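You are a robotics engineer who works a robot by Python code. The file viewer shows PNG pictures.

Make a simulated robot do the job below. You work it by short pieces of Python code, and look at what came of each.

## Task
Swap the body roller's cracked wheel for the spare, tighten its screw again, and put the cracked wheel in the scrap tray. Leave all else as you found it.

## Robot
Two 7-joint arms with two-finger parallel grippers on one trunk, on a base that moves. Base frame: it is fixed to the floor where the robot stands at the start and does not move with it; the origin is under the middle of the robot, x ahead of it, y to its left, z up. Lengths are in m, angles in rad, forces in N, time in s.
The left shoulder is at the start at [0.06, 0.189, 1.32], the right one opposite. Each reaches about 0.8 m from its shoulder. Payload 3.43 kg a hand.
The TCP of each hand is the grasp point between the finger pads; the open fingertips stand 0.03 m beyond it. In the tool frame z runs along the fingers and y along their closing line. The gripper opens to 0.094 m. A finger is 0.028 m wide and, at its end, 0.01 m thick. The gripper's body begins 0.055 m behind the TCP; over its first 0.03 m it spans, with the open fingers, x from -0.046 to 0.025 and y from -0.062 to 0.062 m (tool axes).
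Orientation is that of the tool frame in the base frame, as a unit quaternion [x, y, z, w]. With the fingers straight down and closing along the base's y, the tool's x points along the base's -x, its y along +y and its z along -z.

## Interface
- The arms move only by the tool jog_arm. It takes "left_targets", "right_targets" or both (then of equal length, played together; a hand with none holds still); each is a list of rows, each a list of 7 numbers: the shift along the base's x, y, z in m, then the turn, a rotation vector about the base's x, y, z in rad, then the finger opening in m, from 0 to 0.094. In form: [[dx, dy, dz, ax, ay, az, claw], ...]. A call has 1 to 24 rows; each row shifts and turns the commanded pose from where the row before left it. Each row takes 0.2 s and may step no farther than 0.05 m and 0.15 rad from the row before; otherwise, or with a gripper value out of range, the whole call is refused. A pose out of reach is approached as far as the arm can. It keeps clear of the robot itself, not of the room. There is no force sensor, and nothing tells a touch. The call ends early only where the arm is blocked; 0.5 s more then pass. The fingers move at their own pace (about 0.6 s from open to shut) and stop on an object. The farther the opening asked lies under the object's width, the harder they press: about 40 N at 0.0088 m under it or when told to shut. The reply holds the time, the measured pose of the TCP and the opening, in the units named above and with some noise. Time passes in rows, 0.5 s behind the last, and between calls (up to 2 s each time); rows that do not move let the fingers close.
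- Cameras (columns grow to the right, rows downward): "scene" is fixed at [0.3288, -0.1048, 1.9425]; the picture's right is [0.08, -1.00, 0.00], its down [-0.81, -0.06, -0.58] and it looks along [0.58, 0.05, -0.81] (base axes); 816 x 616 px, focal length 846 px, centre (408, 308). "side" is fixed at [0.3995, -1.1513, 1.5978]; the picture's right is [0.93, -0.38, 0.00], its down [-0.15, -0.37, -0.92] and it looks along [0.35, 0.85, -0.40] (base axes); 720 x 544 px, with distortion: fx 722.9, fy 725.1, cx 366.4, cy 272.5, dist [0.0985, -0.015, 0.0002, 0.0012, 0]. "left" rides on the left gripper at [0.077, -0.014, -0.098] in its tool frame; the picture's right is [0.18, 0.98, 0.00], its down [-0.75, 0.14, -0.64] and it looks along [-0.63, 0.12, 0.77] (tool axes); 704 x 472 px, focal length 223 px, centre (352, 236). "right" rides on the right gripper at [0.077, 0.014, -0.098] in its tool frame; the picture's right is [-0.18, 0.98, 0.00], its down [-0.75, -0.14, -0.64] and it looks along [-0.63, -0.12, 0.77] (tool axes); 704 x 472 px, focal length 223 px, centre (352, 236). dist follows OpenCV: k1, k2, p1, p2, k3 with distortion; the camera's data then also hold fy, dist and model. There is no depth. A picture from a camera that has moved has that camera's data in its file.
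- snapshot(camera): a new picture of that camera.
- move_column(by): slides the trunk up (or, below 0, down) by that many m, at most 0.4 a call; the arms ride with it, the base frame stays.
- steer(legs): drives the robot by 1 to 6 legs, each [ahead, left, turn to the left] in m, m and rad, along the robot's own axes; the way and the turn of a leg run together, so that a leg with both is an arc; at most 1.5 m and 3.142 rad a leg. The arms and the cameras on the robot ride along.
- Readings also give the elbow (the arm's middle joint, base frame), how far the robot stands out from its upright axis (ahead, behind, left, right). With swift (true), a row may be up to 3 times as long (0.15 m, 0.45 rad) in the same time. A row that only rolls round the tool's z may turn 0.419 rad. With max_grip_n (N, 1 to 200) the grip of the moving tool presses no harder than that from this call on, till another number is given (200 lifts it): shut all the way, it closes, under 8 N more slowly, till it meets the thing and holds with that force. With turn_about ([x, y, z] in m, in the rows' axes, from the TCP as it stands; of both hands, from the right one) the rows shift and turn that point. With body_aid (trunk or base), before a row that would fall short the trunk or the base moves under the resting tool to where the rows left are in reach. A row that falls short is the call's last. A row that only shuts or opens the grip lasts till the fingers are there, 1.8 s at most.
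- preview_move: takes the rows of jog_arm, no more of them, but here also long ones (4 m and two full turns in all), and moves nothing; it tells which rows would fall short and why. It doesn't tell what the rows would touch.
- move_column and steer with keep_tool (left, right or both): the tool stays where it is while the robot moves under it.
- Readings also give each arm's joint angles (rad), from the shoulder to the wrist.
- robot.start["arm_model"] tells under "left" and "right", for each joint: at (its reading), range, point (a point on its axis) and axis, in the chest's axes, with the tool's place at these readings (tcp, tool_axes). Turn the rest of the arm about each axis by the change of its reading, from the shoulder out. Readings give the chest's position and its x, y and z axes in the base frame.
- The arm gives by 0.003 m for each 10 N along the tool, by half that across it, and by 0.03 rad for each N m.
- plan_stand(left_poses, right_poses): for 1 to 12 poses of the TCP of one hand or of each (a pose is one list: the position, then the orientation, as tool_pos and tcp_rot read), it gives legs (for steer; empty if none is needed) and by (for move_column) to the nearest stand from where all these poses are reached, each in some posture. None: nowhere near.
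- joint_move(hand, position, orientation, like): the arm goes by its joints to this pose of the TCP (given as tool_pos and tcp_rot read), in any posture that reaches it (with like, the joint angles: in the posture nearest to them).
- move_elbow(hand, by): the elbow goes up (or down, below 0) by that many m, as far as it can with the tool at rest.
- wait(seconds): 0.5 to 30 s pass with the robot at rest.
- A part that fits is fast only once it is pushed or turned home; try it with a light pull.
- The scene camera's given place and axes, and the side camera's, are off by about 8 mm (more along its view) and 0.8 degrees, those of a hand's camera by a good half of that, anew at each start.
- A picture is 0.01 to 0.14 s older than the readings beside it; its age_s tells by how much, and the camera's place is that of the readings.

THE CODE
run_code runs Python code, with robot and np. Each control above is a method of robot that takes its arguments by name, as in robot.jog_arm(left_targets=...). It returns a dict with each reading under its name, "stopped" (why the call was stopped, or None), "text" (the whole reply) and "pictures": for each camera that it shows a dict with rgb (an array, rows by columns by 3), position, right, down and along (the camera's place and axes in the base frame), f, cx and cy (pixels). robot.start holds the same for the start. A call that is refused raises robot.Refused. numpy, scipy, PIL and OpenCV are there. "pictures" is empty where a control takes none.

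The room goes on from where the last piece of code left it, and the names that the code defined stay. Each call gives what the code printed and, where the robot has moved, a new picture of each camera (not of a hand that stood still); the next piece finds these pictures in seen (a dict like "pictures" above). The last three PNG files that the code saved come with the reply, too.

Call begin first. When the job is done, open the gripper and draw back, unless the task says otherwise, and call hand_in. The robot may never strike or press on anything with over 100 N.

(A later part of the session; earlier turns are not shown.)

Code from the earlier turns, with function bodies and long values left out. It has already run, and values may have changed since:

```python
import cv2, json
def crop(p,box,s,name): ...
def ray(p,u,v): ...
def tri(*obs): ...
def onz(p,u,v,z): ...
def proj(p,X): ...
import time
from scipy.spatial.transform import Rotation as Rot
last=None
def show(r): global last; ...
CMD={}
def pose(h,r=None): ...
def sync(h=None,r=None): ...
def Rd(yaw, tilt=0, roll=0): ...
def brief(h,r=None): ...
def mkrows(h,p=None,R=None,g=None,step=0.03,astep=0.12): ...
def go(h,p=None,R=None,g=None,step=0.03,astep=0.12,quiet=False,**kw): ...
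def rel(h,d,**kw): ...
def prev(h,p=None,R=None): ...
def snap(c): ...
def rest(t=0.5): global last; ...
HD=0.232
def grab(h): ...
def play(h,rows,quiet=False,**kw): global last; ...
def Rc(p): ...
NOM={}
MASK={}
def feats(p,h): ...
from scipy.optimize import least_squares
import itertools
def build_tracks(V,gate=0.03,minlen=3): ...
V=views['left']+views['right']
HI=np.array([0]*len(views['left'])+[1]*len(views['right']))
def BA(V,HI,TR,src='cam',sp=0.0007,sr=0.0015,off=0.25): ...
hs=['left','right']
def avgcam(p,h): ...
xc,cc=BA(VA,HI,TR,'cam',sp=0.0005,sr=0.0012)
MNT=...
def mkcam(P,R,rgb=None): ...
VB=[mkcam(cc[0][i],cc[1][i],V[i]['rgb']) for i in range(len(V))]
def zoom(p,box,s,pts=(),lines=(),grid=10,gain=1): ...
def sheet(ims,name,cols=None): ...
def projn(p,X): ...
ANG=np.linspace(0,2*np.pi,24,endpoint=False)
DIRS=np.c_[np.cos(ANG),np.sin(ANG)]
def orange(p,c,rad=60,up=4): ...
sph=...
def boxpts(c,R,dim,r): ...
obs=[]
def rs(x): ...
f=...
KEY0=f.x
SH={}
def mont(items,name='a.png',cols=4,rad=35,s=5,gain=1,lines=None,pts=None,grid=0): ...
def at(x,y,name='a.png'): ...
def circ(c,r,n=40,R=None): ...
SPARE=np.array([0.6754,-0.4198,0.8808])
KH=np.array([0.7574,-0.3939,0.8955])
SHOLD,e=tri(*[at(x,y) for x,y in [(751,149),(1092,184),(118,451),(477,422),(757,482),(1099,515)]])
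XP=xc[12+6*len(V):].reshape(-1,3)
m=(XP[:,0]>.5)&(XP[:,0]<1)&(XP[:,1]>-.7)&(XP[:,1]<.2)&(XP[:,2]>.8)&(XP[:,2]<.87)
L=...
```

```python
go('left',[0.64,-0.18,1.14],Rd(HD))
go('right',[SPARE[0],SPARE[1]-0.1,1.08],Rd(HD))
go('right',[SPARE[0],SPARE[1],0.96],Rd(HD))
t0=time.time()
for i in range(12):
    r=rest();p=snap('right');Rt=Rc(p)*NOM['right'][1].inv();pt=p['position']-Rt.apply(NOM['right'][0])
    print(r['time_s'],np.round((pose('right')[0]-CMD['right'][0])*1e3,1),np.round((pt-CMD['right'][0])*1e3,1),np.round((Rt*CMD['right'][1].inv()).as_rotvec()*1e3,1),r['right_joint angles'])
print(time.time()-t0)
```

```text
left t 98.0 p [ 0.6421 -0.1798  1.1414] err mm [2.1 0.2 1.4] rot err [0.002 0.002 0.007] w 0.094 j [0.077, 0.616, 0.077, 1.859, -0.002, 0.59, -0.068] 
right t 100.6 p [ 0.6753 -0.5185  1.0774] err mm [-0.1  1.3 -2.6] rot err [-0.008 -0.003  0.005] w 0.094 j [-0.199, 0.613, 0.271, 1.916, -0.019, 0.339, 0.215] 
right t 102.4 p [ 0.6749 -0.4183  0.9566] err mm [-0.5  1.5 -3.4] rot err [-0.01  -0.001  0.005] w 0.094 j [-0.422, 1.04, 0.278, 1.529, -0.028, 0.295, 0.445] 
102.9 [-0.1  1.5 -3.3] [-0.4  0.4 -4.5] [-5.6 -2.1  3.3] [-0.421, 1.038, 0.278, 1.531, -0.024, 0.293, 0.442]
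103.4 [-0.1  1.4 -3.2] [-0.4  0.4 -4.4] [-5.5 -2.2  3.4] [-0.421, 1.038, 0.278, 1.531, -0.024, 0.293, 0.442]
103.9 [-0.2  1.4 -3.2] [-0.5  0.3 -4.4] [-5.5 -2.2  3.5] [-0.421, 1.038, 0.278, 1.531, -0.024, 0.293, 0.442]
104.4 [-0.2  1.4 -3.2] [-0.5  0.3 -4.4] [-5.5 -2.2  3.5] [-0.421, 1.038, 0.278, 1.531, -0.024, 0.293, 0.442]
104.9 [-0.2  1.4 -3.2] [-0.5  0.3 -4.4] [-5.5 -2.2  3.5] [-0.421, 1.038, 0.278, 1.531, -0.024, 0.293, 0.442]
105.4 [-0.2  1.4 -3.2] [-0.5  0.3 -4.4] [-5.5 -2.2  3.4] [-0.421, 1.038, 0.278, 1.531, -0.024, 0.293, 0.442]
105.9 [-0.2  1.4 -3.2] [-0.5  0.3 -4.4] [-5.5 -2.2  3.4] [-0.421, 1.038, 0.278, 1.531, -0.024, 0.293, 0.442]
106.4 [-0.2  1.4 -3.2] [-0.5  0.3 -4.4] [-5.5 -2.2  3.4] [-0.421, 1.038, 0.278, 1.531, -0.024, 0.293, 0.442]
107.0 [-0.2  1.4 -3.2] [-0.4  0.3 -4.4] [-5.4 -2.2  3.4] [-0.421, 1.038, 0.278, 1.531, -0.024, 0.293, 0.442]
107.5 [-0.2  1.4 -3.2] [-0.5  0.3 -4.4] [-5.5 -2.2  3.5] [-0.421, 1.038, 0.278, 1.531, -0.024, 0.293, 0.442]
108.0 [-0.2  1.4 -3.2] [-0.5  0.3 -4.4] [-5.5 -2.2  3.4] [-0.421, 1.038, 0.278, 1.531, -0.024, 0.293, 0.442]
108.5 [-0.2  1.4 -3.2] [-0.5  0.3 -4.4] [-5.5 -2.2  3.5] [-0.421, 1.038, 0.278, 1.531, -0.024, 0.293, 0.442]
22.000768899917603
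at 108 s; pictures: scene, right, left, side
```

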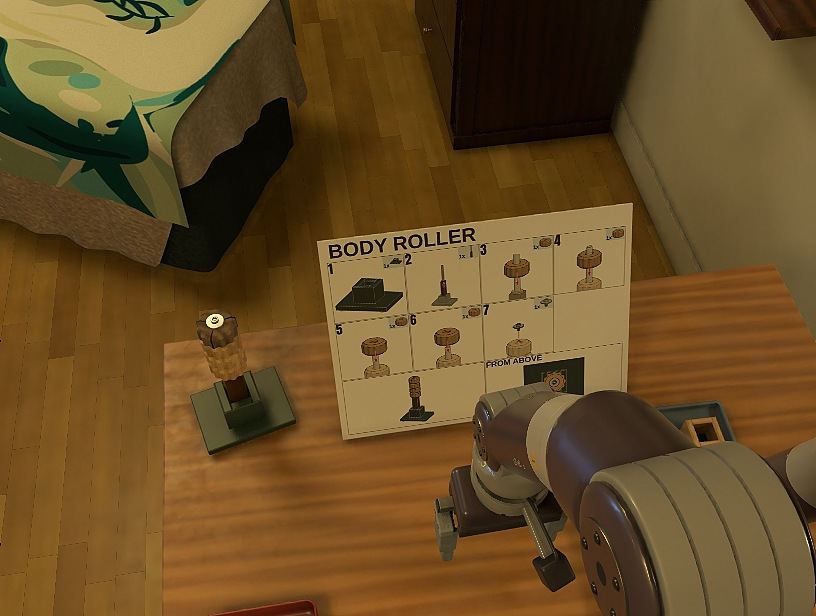

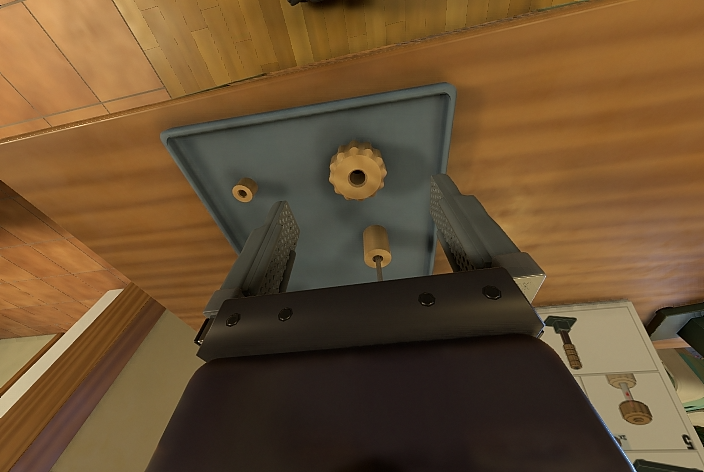

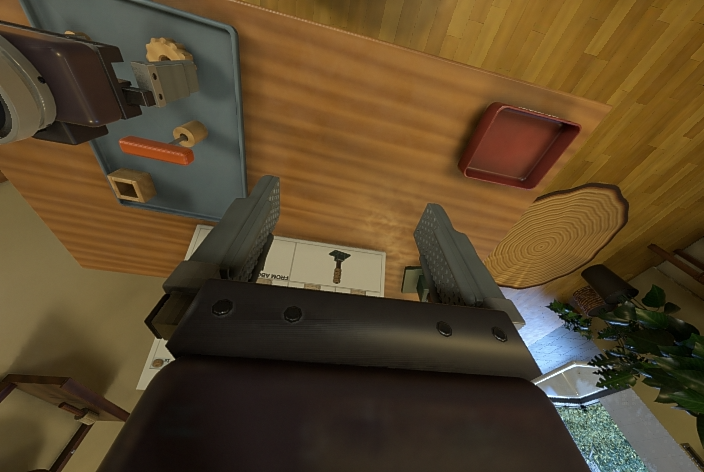

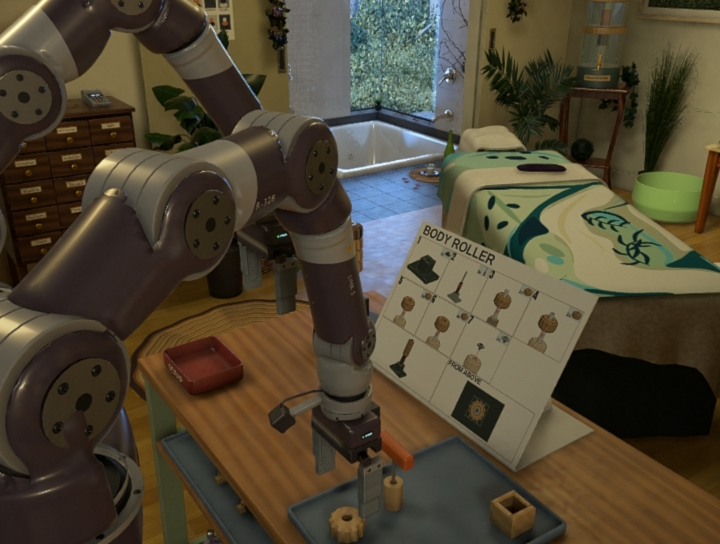

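```python
def look(h,w=True):
    r=rest() if w else last
    p=snap(h);tp,tR=pose(h,r)
    Rt=Rc(p)*NOM[h][1].inv();R=Rot.concatenate([Rt,Rt,tR]).mean()
    pt=p['position']-Rt.apply(NOM[h][0]);t=(tp+pt)/2
    q=mkcam(t+R.apply(MNT[h][0]),R*MNT[h][1],p['rgb']);q['tp'],q['tR'],q['h']=t,R,h;q['cmd']=CMD[h];return q
def resync(h,q=None):
    q=q or look(h);CMD[h]=(q['tp'].copy(),q['tR']);return q
def ypr(R):
    z=R.apply([0,0,1]);x=R.apply([-1,0,0]);return np.round([np.arctan2(x[1],x[0]),z[0],z[1]],4)
def fine(h,p,R,n=2,**kw):
    go(h,p,R,quiet=True,**kw)
    for i in range(n):
        q=resync(h)
        if np.linalg.norm(q['tp']-p)<0.0006 and (q['tR']*R.inv()).magnitude()<0.004: break
        go(h,p,R,quiet=True,**kw)
    else: q=look(h)
    print(h,'at',q['tp'],'err',np.round((q['tp']-p)*1e3,1),'yaw,lean',ypr(q['tR']));return q
q=fine('right',np.r_[SPARE[:2],0.93],Rd(HD))
print(onz(q,*proj(q,SPARE),SPARE[2]))
q2=fine('right',np.r_[SPARE[:2],0.892],Rd(HD),step=0.015)
mont([(q,SPARE),(q2,SPARE)],'a.png',2,90,4,lines=[circ(SPARE,.0075),circ(SPARE,.02)])
```

```text
right at [ 0.6768 -0.4203  0.9327] err [ 1.4 -0.5  2.7] yaw,lean [0.2364 0.001  0.0011]
[ 0.6754 -0.4198  0.8808]
right at [ 0.6746 -0.4205  0.8921] err [-0.8 -0.7  0.1] yaw,lean [ 0.2356  0.     -0.0008]
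at 116 s; pictures: scene, right, side, a.png
```

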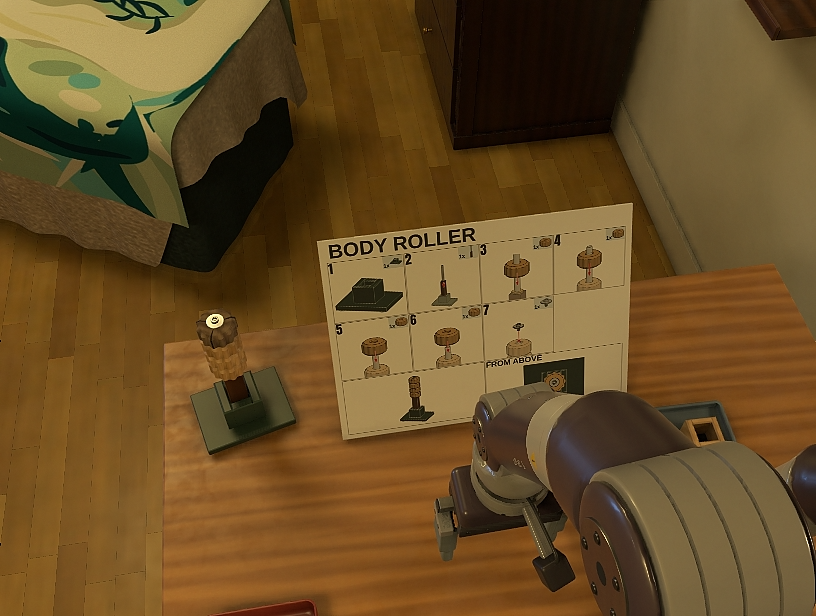

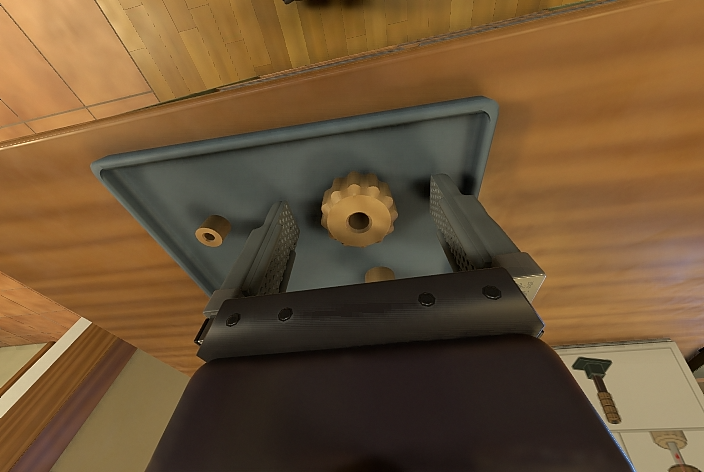

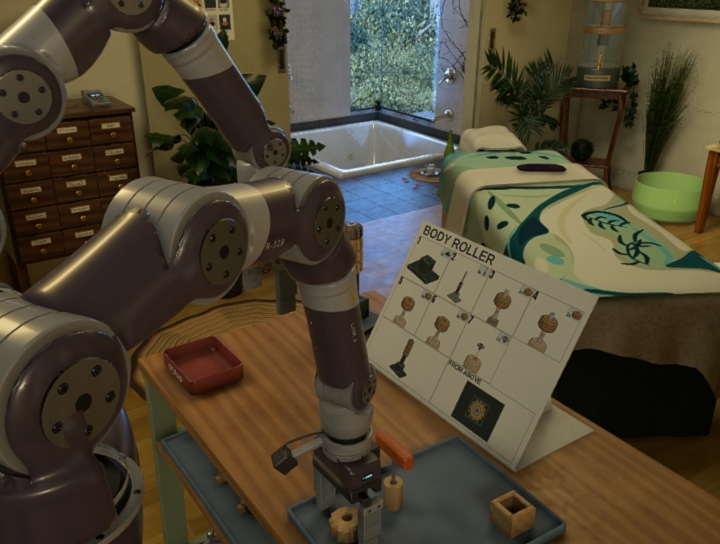

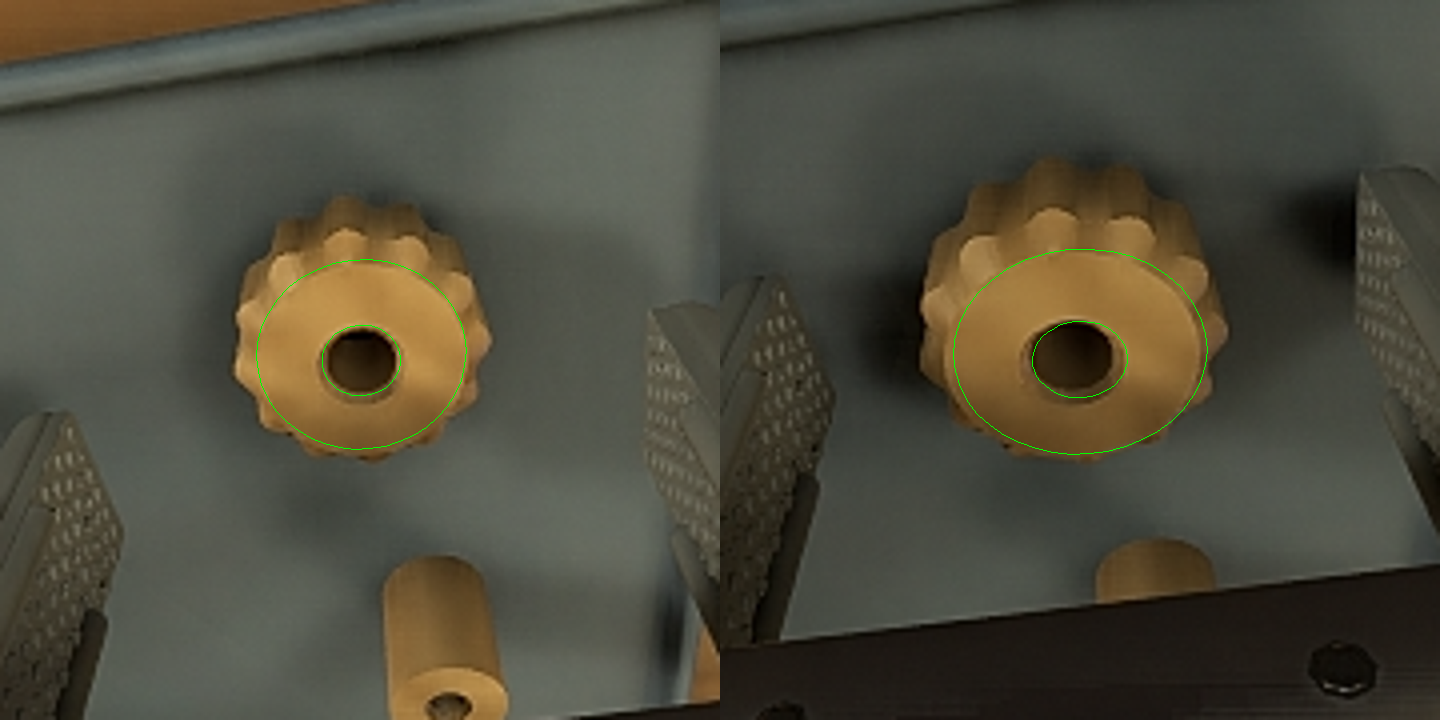

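```python
go('right',g=0.06)
go('right',g=0.0,max_grip_n=20);qa=look('right');brief('right')
rel('right',[0,0,0.03],step=0.01);qb=look('right')
rel('right',[0,0,0.12]);go('right',[0.60,-0.66,1.14],Rd(HD));qc=look('right')
mont([(qa,(357,215)),(qb,(357,215)),(qc,(357,215))],'a.png',3,60,4)
```

```text
right t 116.1 p [ 0.6747 -0.4202  0.8926] err mm [-0.7 -0.4  0.6] rot err [-0.002  0.002  0.005] w 0.0601 j [-0.417, 1.225, 0.286, 1.379, -0.003, 0.253, 0.417] 
right t 116.9 p [ 0.6743 -0.42    0.8926] err mm [-1.1 -0.2  0.6] rot err [-0.     0.004  0.003] w 0.0488 j [-0.415, 1.227, 0.284, 1.375, -0.002, 0.258, 0.414] 
right t 117.4 p [ 0.6743 -0.42    0.8926] err mm [-1.1 -0.2  0.6] rot err [-0.     0.004  0.003] w 0.0488 j [-0.415, 1.227, 0.284, 1.375, 0.0, 0.258, 0.412] 
right t 118.4 p [ 0.6764 -0.419   0.9221] err mm [1.  0.8 0.1] rot err [-0.002  0.004  0.003] w 0.0488 j [-0.414, 1.133, 0.29, 1.445, -0.003, 0.276, 0.415] 
right t 120.1 p [ 0.6751 -0.4209  1.043 ] err mm [-0.3 -1.1  1. ] rot err [-0.002  0.004  0.003] w 0.0488 j [-0.417, 0.796, 0.265, 1.66, -0.002, 0.426, 0.415] 
right t 122.6 p [ 0.6    -0.6606  1.1416] err mm [-0.  -0.6  1.6] rot err [-0.     0.004  0.003] w 0.0488 j [0.194, 0.197, 0.372, 2.295, -0.009, 0.279, -0.188]
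at 123 s; pictures: scene, right, side, a.png
```

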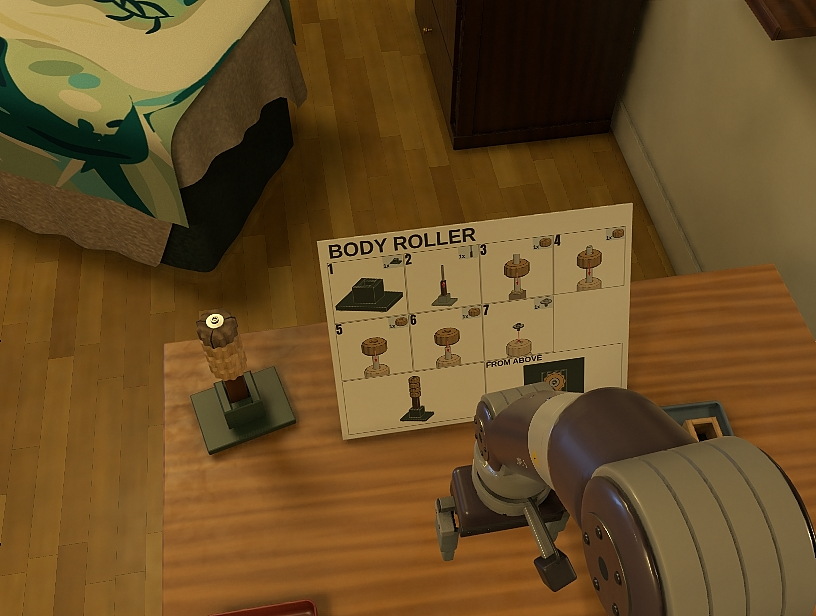

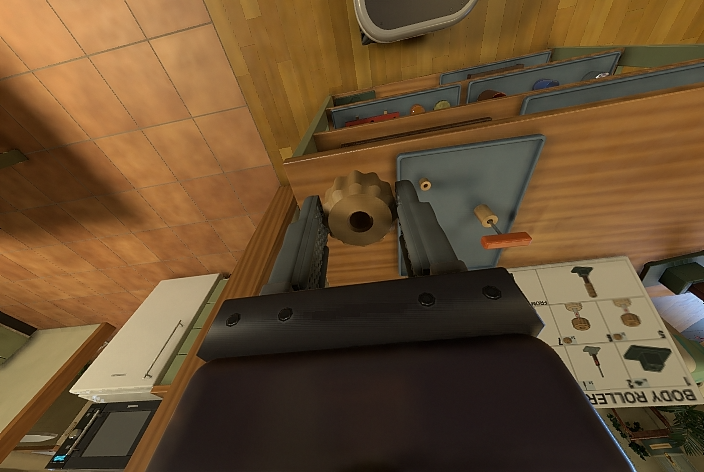

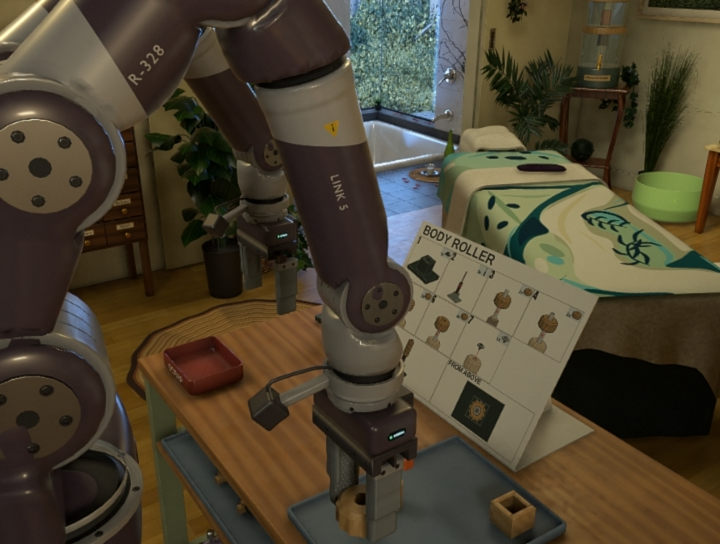

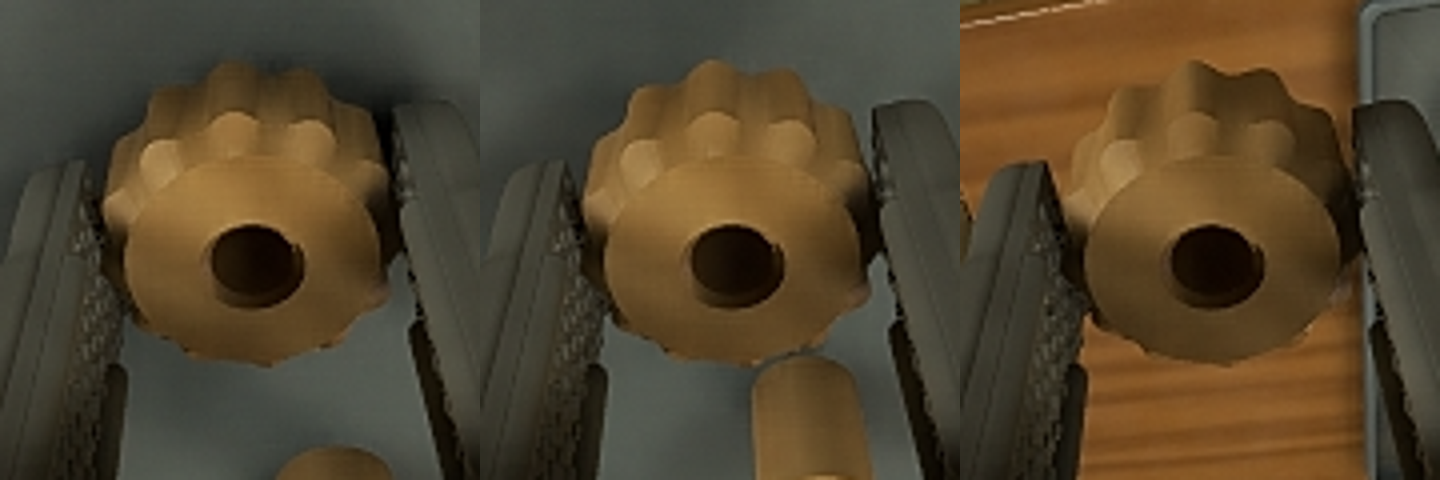

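```python
KY=0.196-np.pi/2
KP=np.array([0.7572,-0.3938,0.9522])
go('left',[0.72,-0.36,1.08],Rd(KY),g=0.05)
q1=fine('left',np.r_[KP[:2],1.01],Rd(KY))
q2=fine('left',np.r_[KP[:2],0.975],Rd(KY),step=0.015)
def boxlines(c,R,dim):
    cs=c+R.apply(np.array(list(itertools.product([-1,1],repeat=3)))*np.array(dim)/2)
    return [[cs[i],cs[j]] for i in range(8) for j in range(i) if bin(i^j).count('1')==1]
L=boxlines(KP,Rot.from_euler('z',.196),KEY0[6:9])+[circ(KH,.014)]
mont([(q1,KP),(q2,KP)],'a.png',2,90,4,lines=L)
```

```text
left t 126.4 p [ 0.7209 -0.36    1.082 ] err mm [ 0.9 -0.   2. ] rot err [ 0.002 -0.001  0.007] w 0.0498 j [-0.36, 0.885, 0.072, 1.539, -0.002, 0.642, -1.239] 
left at [ 0.7569 -0.3934  1.0102] err [-0.3  0.4  0.2] yaw,lean [-1.3779 -0.0035  0.0039]
left at [ 0.7573 -0.3931  0.9747] err [ 0.1  0.7 -0.3] yaw,lean [-1.3759 -0.0013  0.0022]
at 134 s; pictures: scene, left, side, a.png
```

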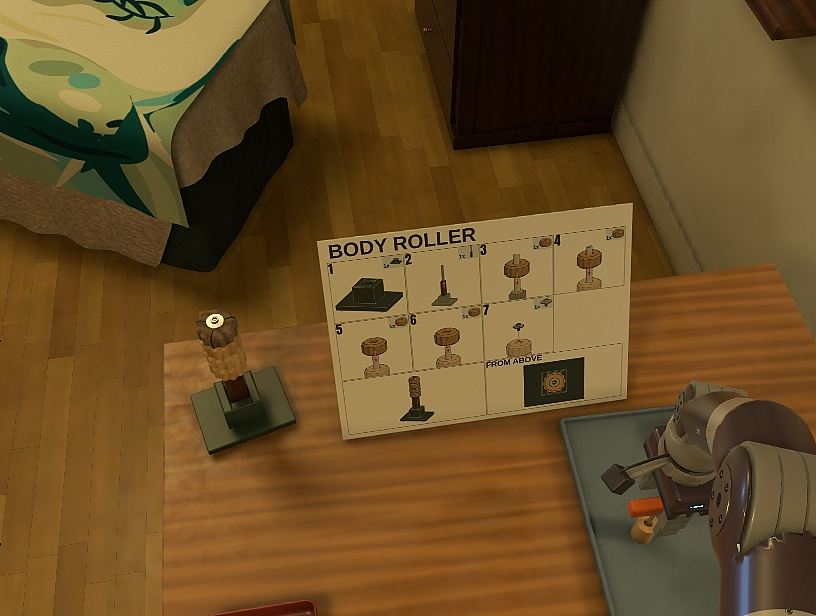

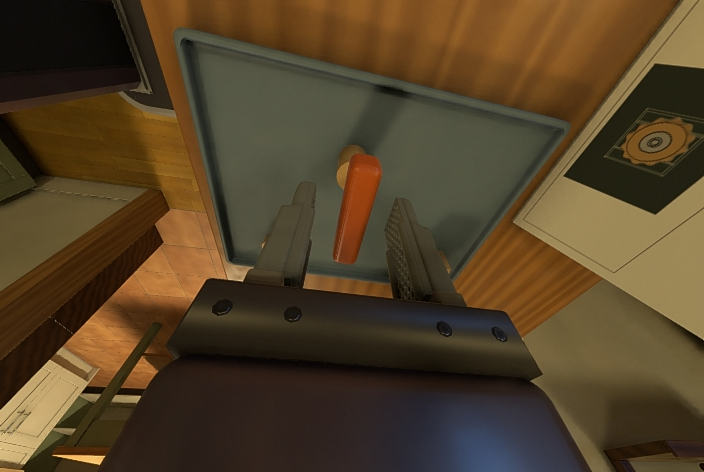

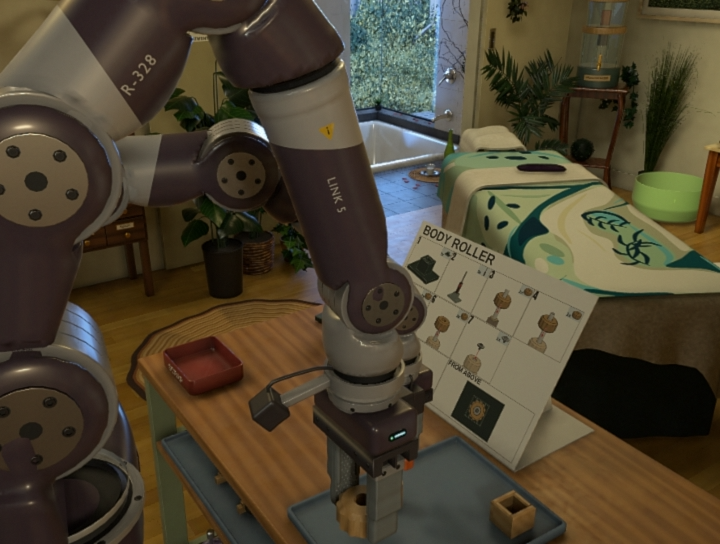

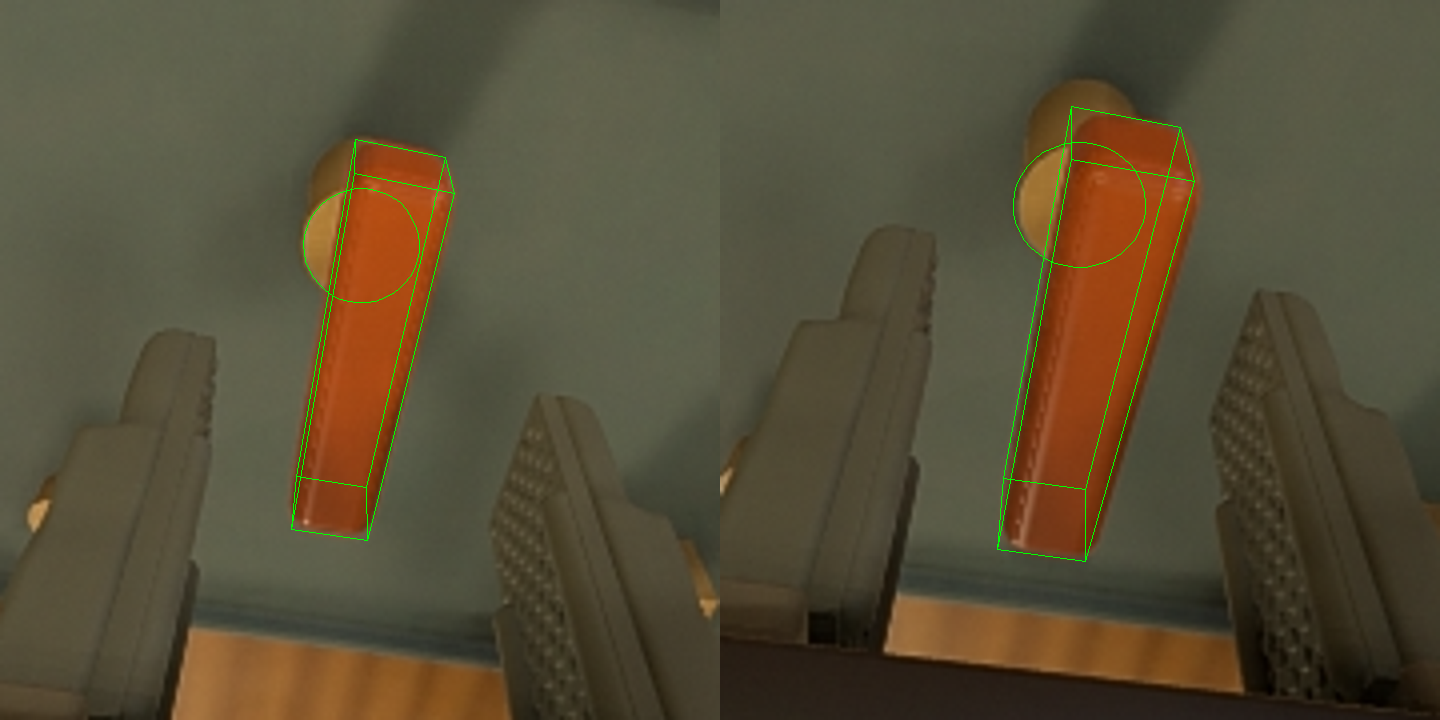

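```python
q3=fine('left',np.r_[KP[:2],0.942],Rd(KY),step=0.012)
go('left',g=0.028)
go('left',g=0.0,max_grip_n=10)
go('left',g=0.0,max_grip_n=200)
q4=look('left');brief('left');KGRASP=(q4['tp'].copy(),q4['tR']);print(q4['tp'],ypr(q4['tR']))
mont([(q3,KP),(q4,KP)],'a.png',2,90,4,lines=L)
```

```text
left at [ 0.7582 -0.3939  0.942 ] err [ 1.  -0.1  0. ] yaw,lean [-1.377  -0.0018  0.0022]
left t 138.6 p [ 0.7575 -0.3942  0.9417] err mm [ 0.3 -0.4 -0.3] rot err [-0.003 -0.003  0.004] w 0.028 j [-0.415, 1.351, 0.058, 1.103, 0.003, 0.627, -1.192] 
left t 139.6 p [ 0.7571 -0.3944  0.9417] err mm [-0.1 -0.6 -0.3] rot err [0.    0.    0.004] w 0.0222 j [-0.415, 1.351, 0.056, 1.103, 0.002, 0.63, -1.19] 
left t 140.4 p [ 0.7573 -0.3943  0.9417] err mm [ 0.1 -0.5 -0.3] rot err [-0.002  0.004  0.001] w 0.0214 j [-0.415, 1.353, 0.054, 1.098, 0.002, 0.635, -1.19] 
left t 140.9 p [ 0.7573 -0.3943  0.9417] err mm [ 0.1 -0.5 -0.3] rot err [-0.002  0.004  0.001] w 0.0214 j [-0.415, 1.353, 0.054, 1.098, 0.0, 0.635, -1.19] 
[ 0.7574 -0.3942  0.9422] [-1.3739 -0.0034 -0.    ]
at 141 s; pictures: scene, left, side, a.png
```

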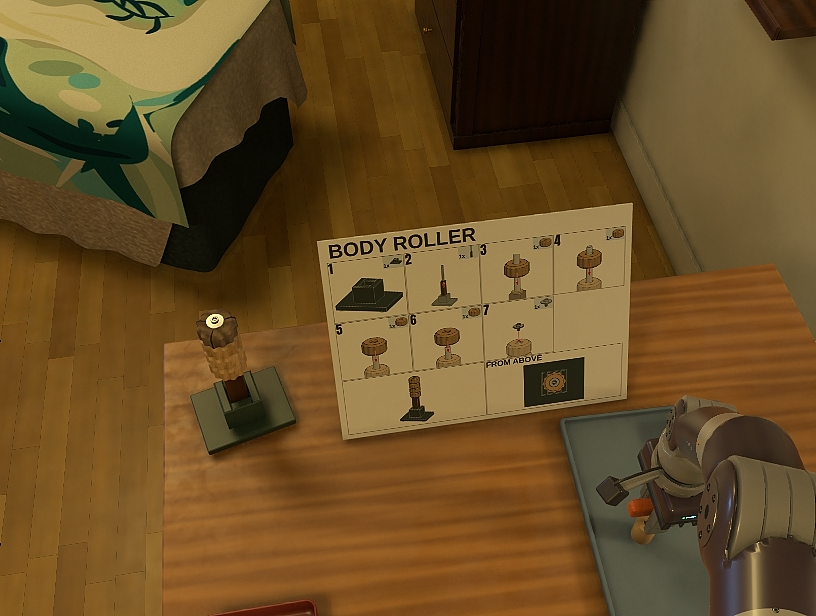

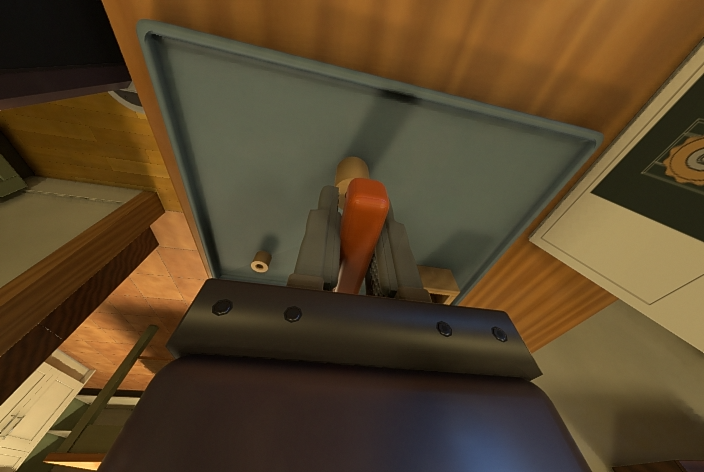

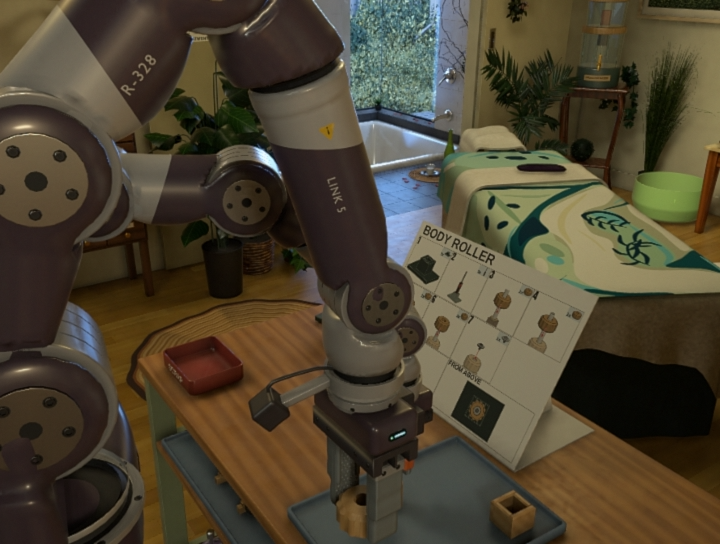

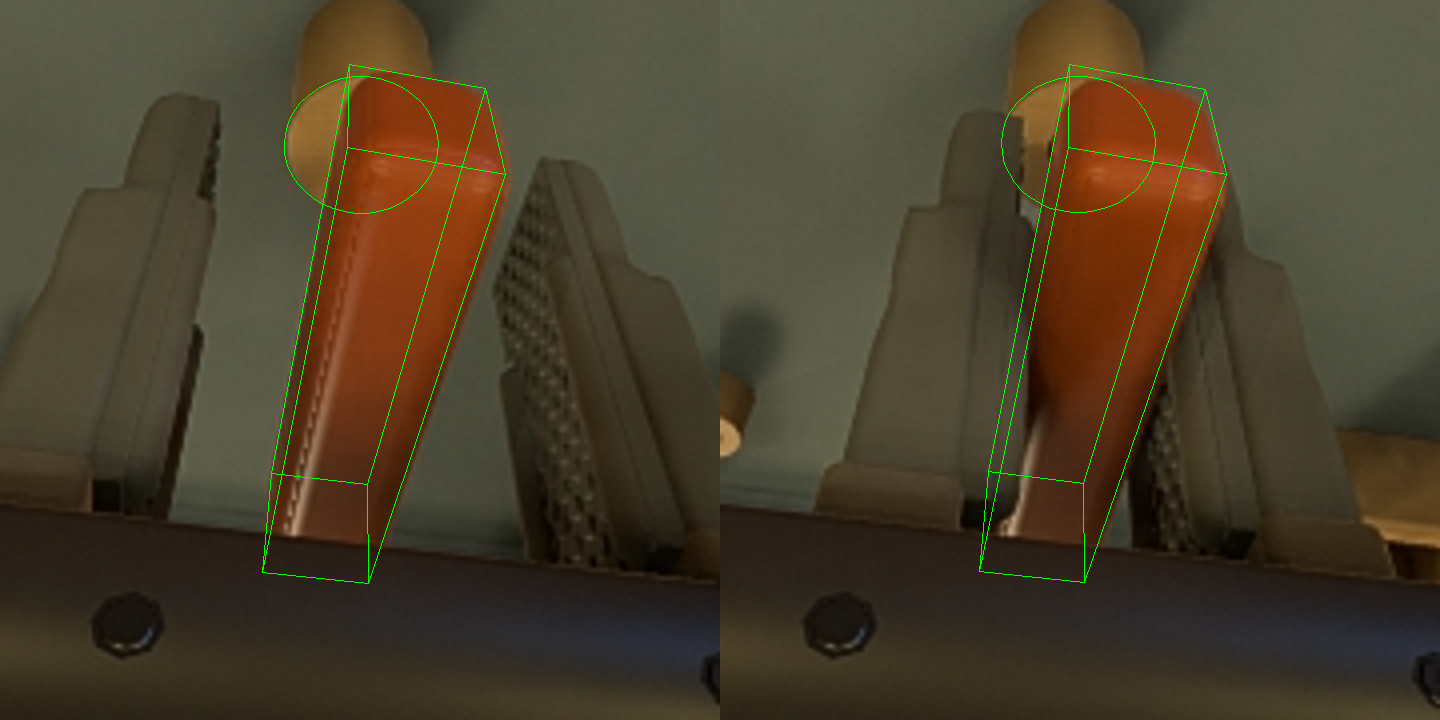

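```python
rel('left',[0,0,0.06],step=0.01);q5=look('left')
rel('left',[0,0,0.08]);q6=look('left');qr=look('right')
tip=q6['tp']+q6['tR'].apply([0,0,0.085])
mont([(q4,(360,200)),(q5,(360,200)),(q6,(360,200)),(qr,tip+[0,0,.04])],'a.png',2,60,6,gain=1.3)
```

```text
left t 142.5 p [ 0.758  -0.3927  1.0023] err mm [0.8 1.1 0.3] rot err [-0.     0.003  0.002] w 0.0214 j [-0.415, 1.189, 0.061, 1.213, 0.0, 0.681, -1.19] 
left t 144.1 p [ 0.757  -0.392   1.0818] err mm [-0.2  1.8 -0.2] rot err [ 0.    -0.003  0.004] w 0.0214 j [-0.412, 1.002, 0.042, 1.312, 0.0, 0.782, -1.194]
at 145 s; pictures: scene, left, side, a.png
```

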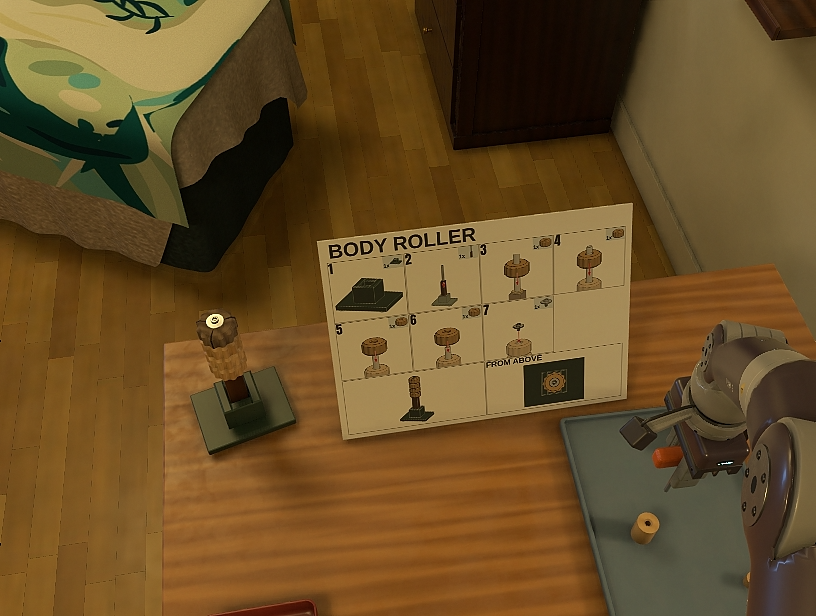

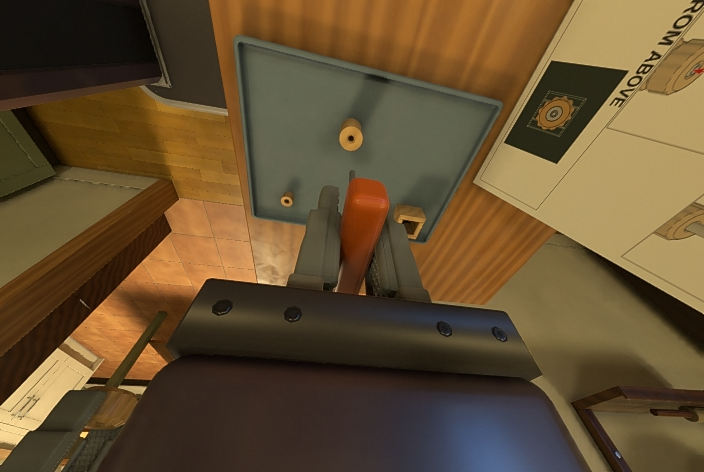

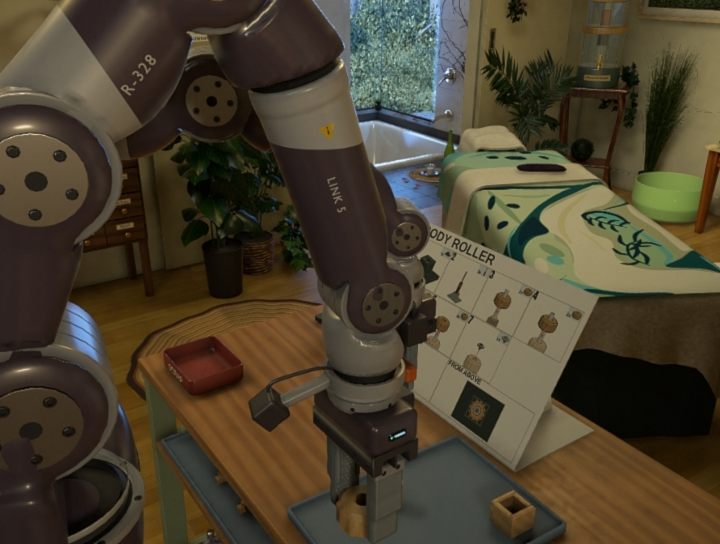

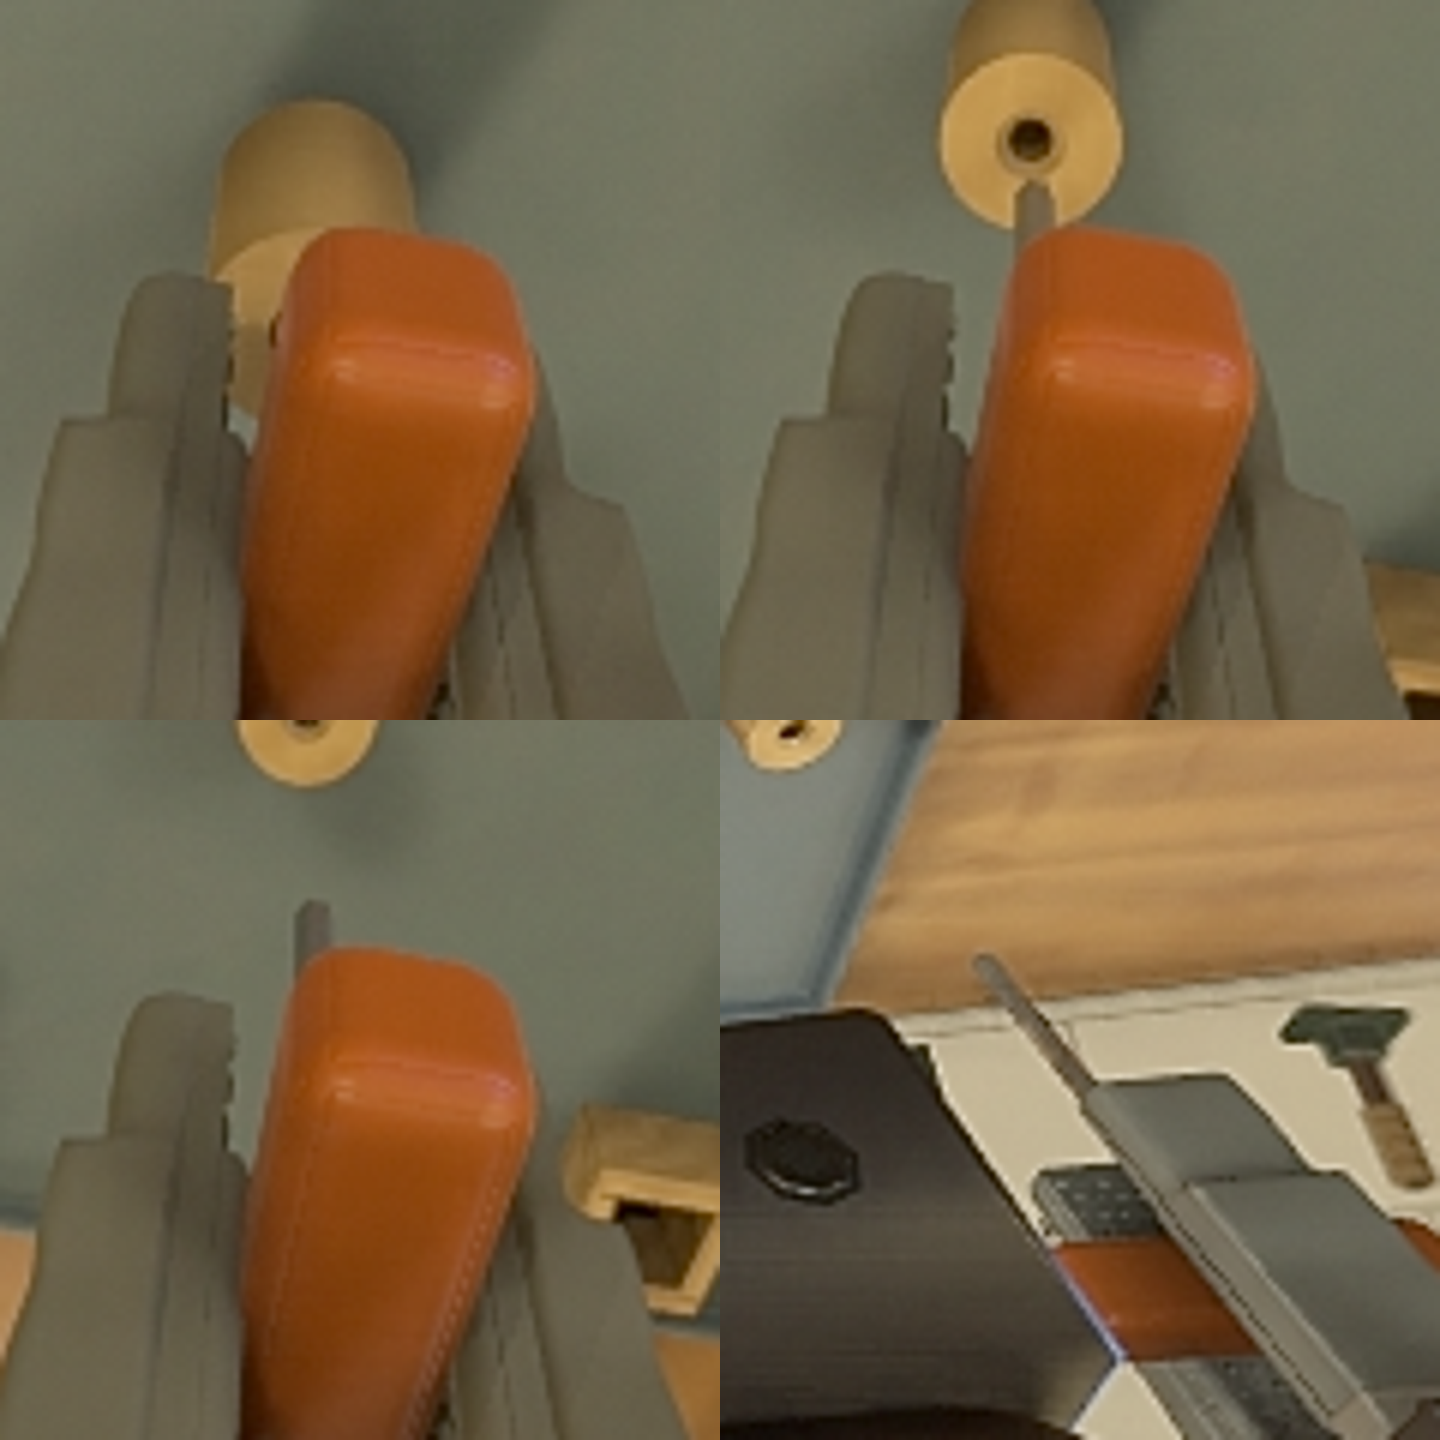

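```python
print('tip',tri((q6,*at(313,903)[1:]),at(985,962)),tip)
def rb(a,l,z):
    x,y,h=last['robot x, y, heading'];return np.array([x+a*np.cos(h)-l*np.sin(h),y+a*np.sin(h)+l*np.cos(h),z])
go('left',rb(0.44,0.17,1.14),Rd(HD));go('left',rb(0.40,0.19,1.24),Rd(HD))
go('right',rb(0.38,-0.19,1.22),Rd(HD))
FRONT=last['robot x, y, heading']
r=robot.steer(legs=[[-0.12,0,0],[0,1.10,0]]);show(r);sync()
```

```text
tip (array([ 0.7572, -0.3906,  0.996 ]), [0.0009, 0.0009]) [ 0.7571 -0.392   0.9964]
left t 148.8 p [ 0.6304 -0.2337  1.1384] err mm [-0.4 -2.7 -1.6] rot err [ 0.005 -0.005 -0.001] w 0.0214 j [-0.052, 0.497, 0.211, 1.887, -0.007, 0.541, 0.058] 
left t 150.2 p [ 0.5887 -0.2217  1.2378] err mm [ 1.4 -0.8 -2.2] rot err [ 0.004 -0.004 -0.001] w 0.0214 j [0.003, 0.223, 0.127, 2.009, -0.005, 0.775, -0.002] 
right t 151.4 p [ 0.6565 -0.5945  1.2217] err mm [0.2 0.6 1.7] rot err [-0.003  0.006  0.005] w 0.0488 j [-0.002, 0.185, 0.182, 2.073, 0.002, 0.707, -0.003] 
{'stopped': None, 'time_s': 158.0, 'left_tool_pos': [0.2243, 0.8136, 1.2382], 'left_tcp_rot': [-0.113, 0.994, 0.002, 0.003], 'left_gripper_width': 0.0214, 'left_joint angles': [0.003, 0.222, 0.127, 2.011, -0.005, 0.775, 0.0], 'right_tool_pos': [0.2921, 0.4415, 1.2208], 'right_tcp_rot': [-0.115, 0.993, 0.001, -0.003], 'right_gripper_width': 0.0488, 'right_joint angles': [0.002, 0.185, 0.182, 2.073, 0.002, 0.707, -0.005], 'trunk travel left (down, up)': [-0.892, 0.098], 'robot x, y, heading': [-0.1218, 0.5416, 0.226]}
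at 158 s; pictures: scene, right, left, side
```

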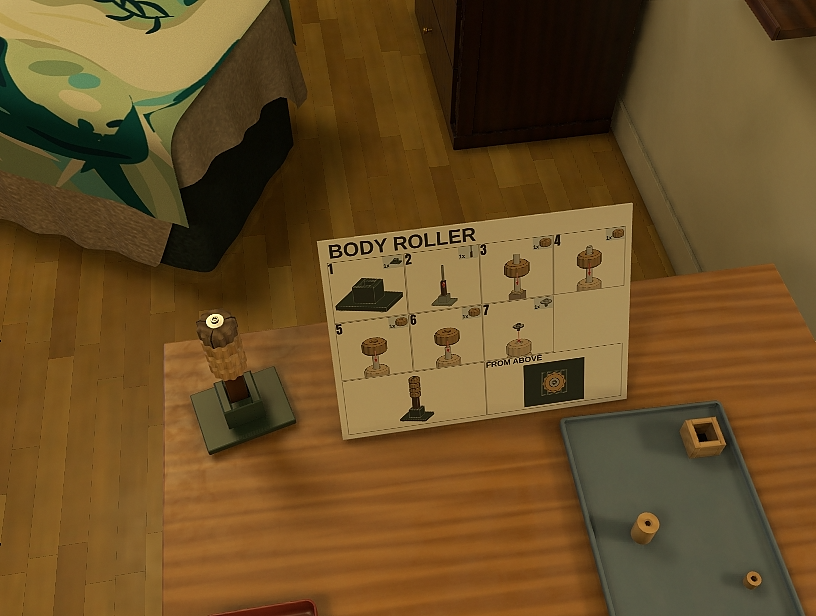

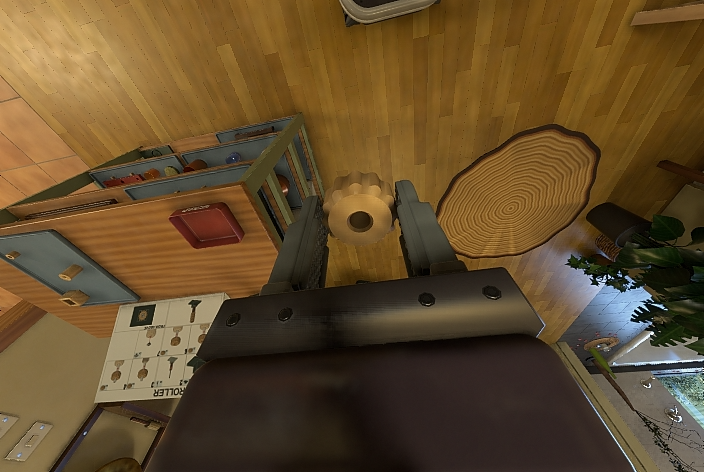

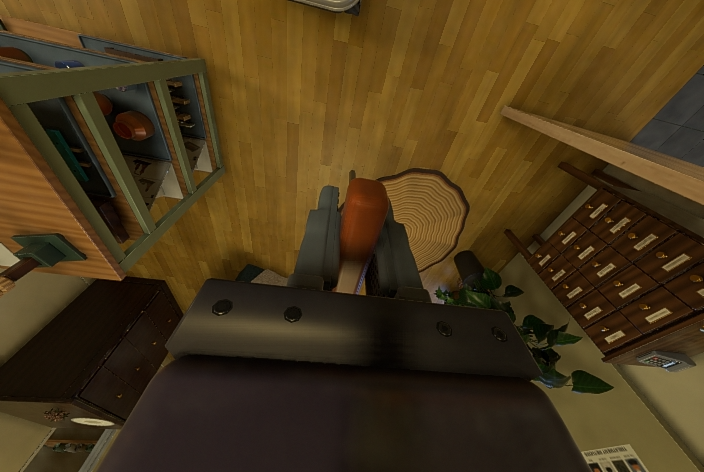

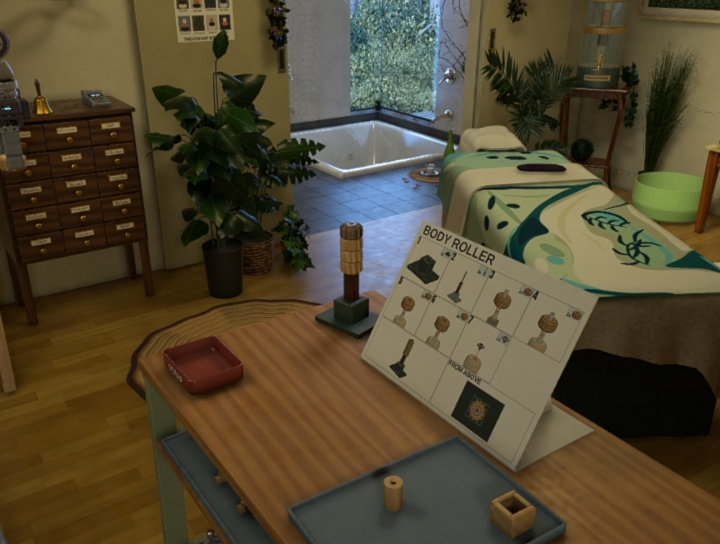

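```python
ql=look('left');qr=look('right')
print('post',onz(ql,503,112,0),'legs',onz(ql,203,58,0),onz(ql,226,172,0),onz(qr,303,112,0))
print('top corners',onz(ql,123,279,.85),onz(qr,241,184,.85))
print('rug',[onz(qr,u,v,0)[:2] for u,v in [(436,215),(455,178),(500,148),(555,125),(600,150),(585,205),(520,255),(450,252)]])
```

```text
post [ 0.0632  1.6365 -0.    ] legs [0.4629 0.1695 0.    ] [1.0151 0.3066 0.    ] [0.4658 0.1828 0.    ]
top corners [1.0066 0.3187 0.85  ] [0.455  0.1853 0.85  ]
rug [array([1.0862, 1.0678]), array([0.8014, 1.109 ]), array([0.6071, 1.3078]), array([0.4745, 1.5505]), array([0.595 , 1.8957]), array([0.9622, 2.0721]), array([1.4536, 1.8752]), array([1.4434, 1.2847])]
at 159 s; pictures: scene, side
```

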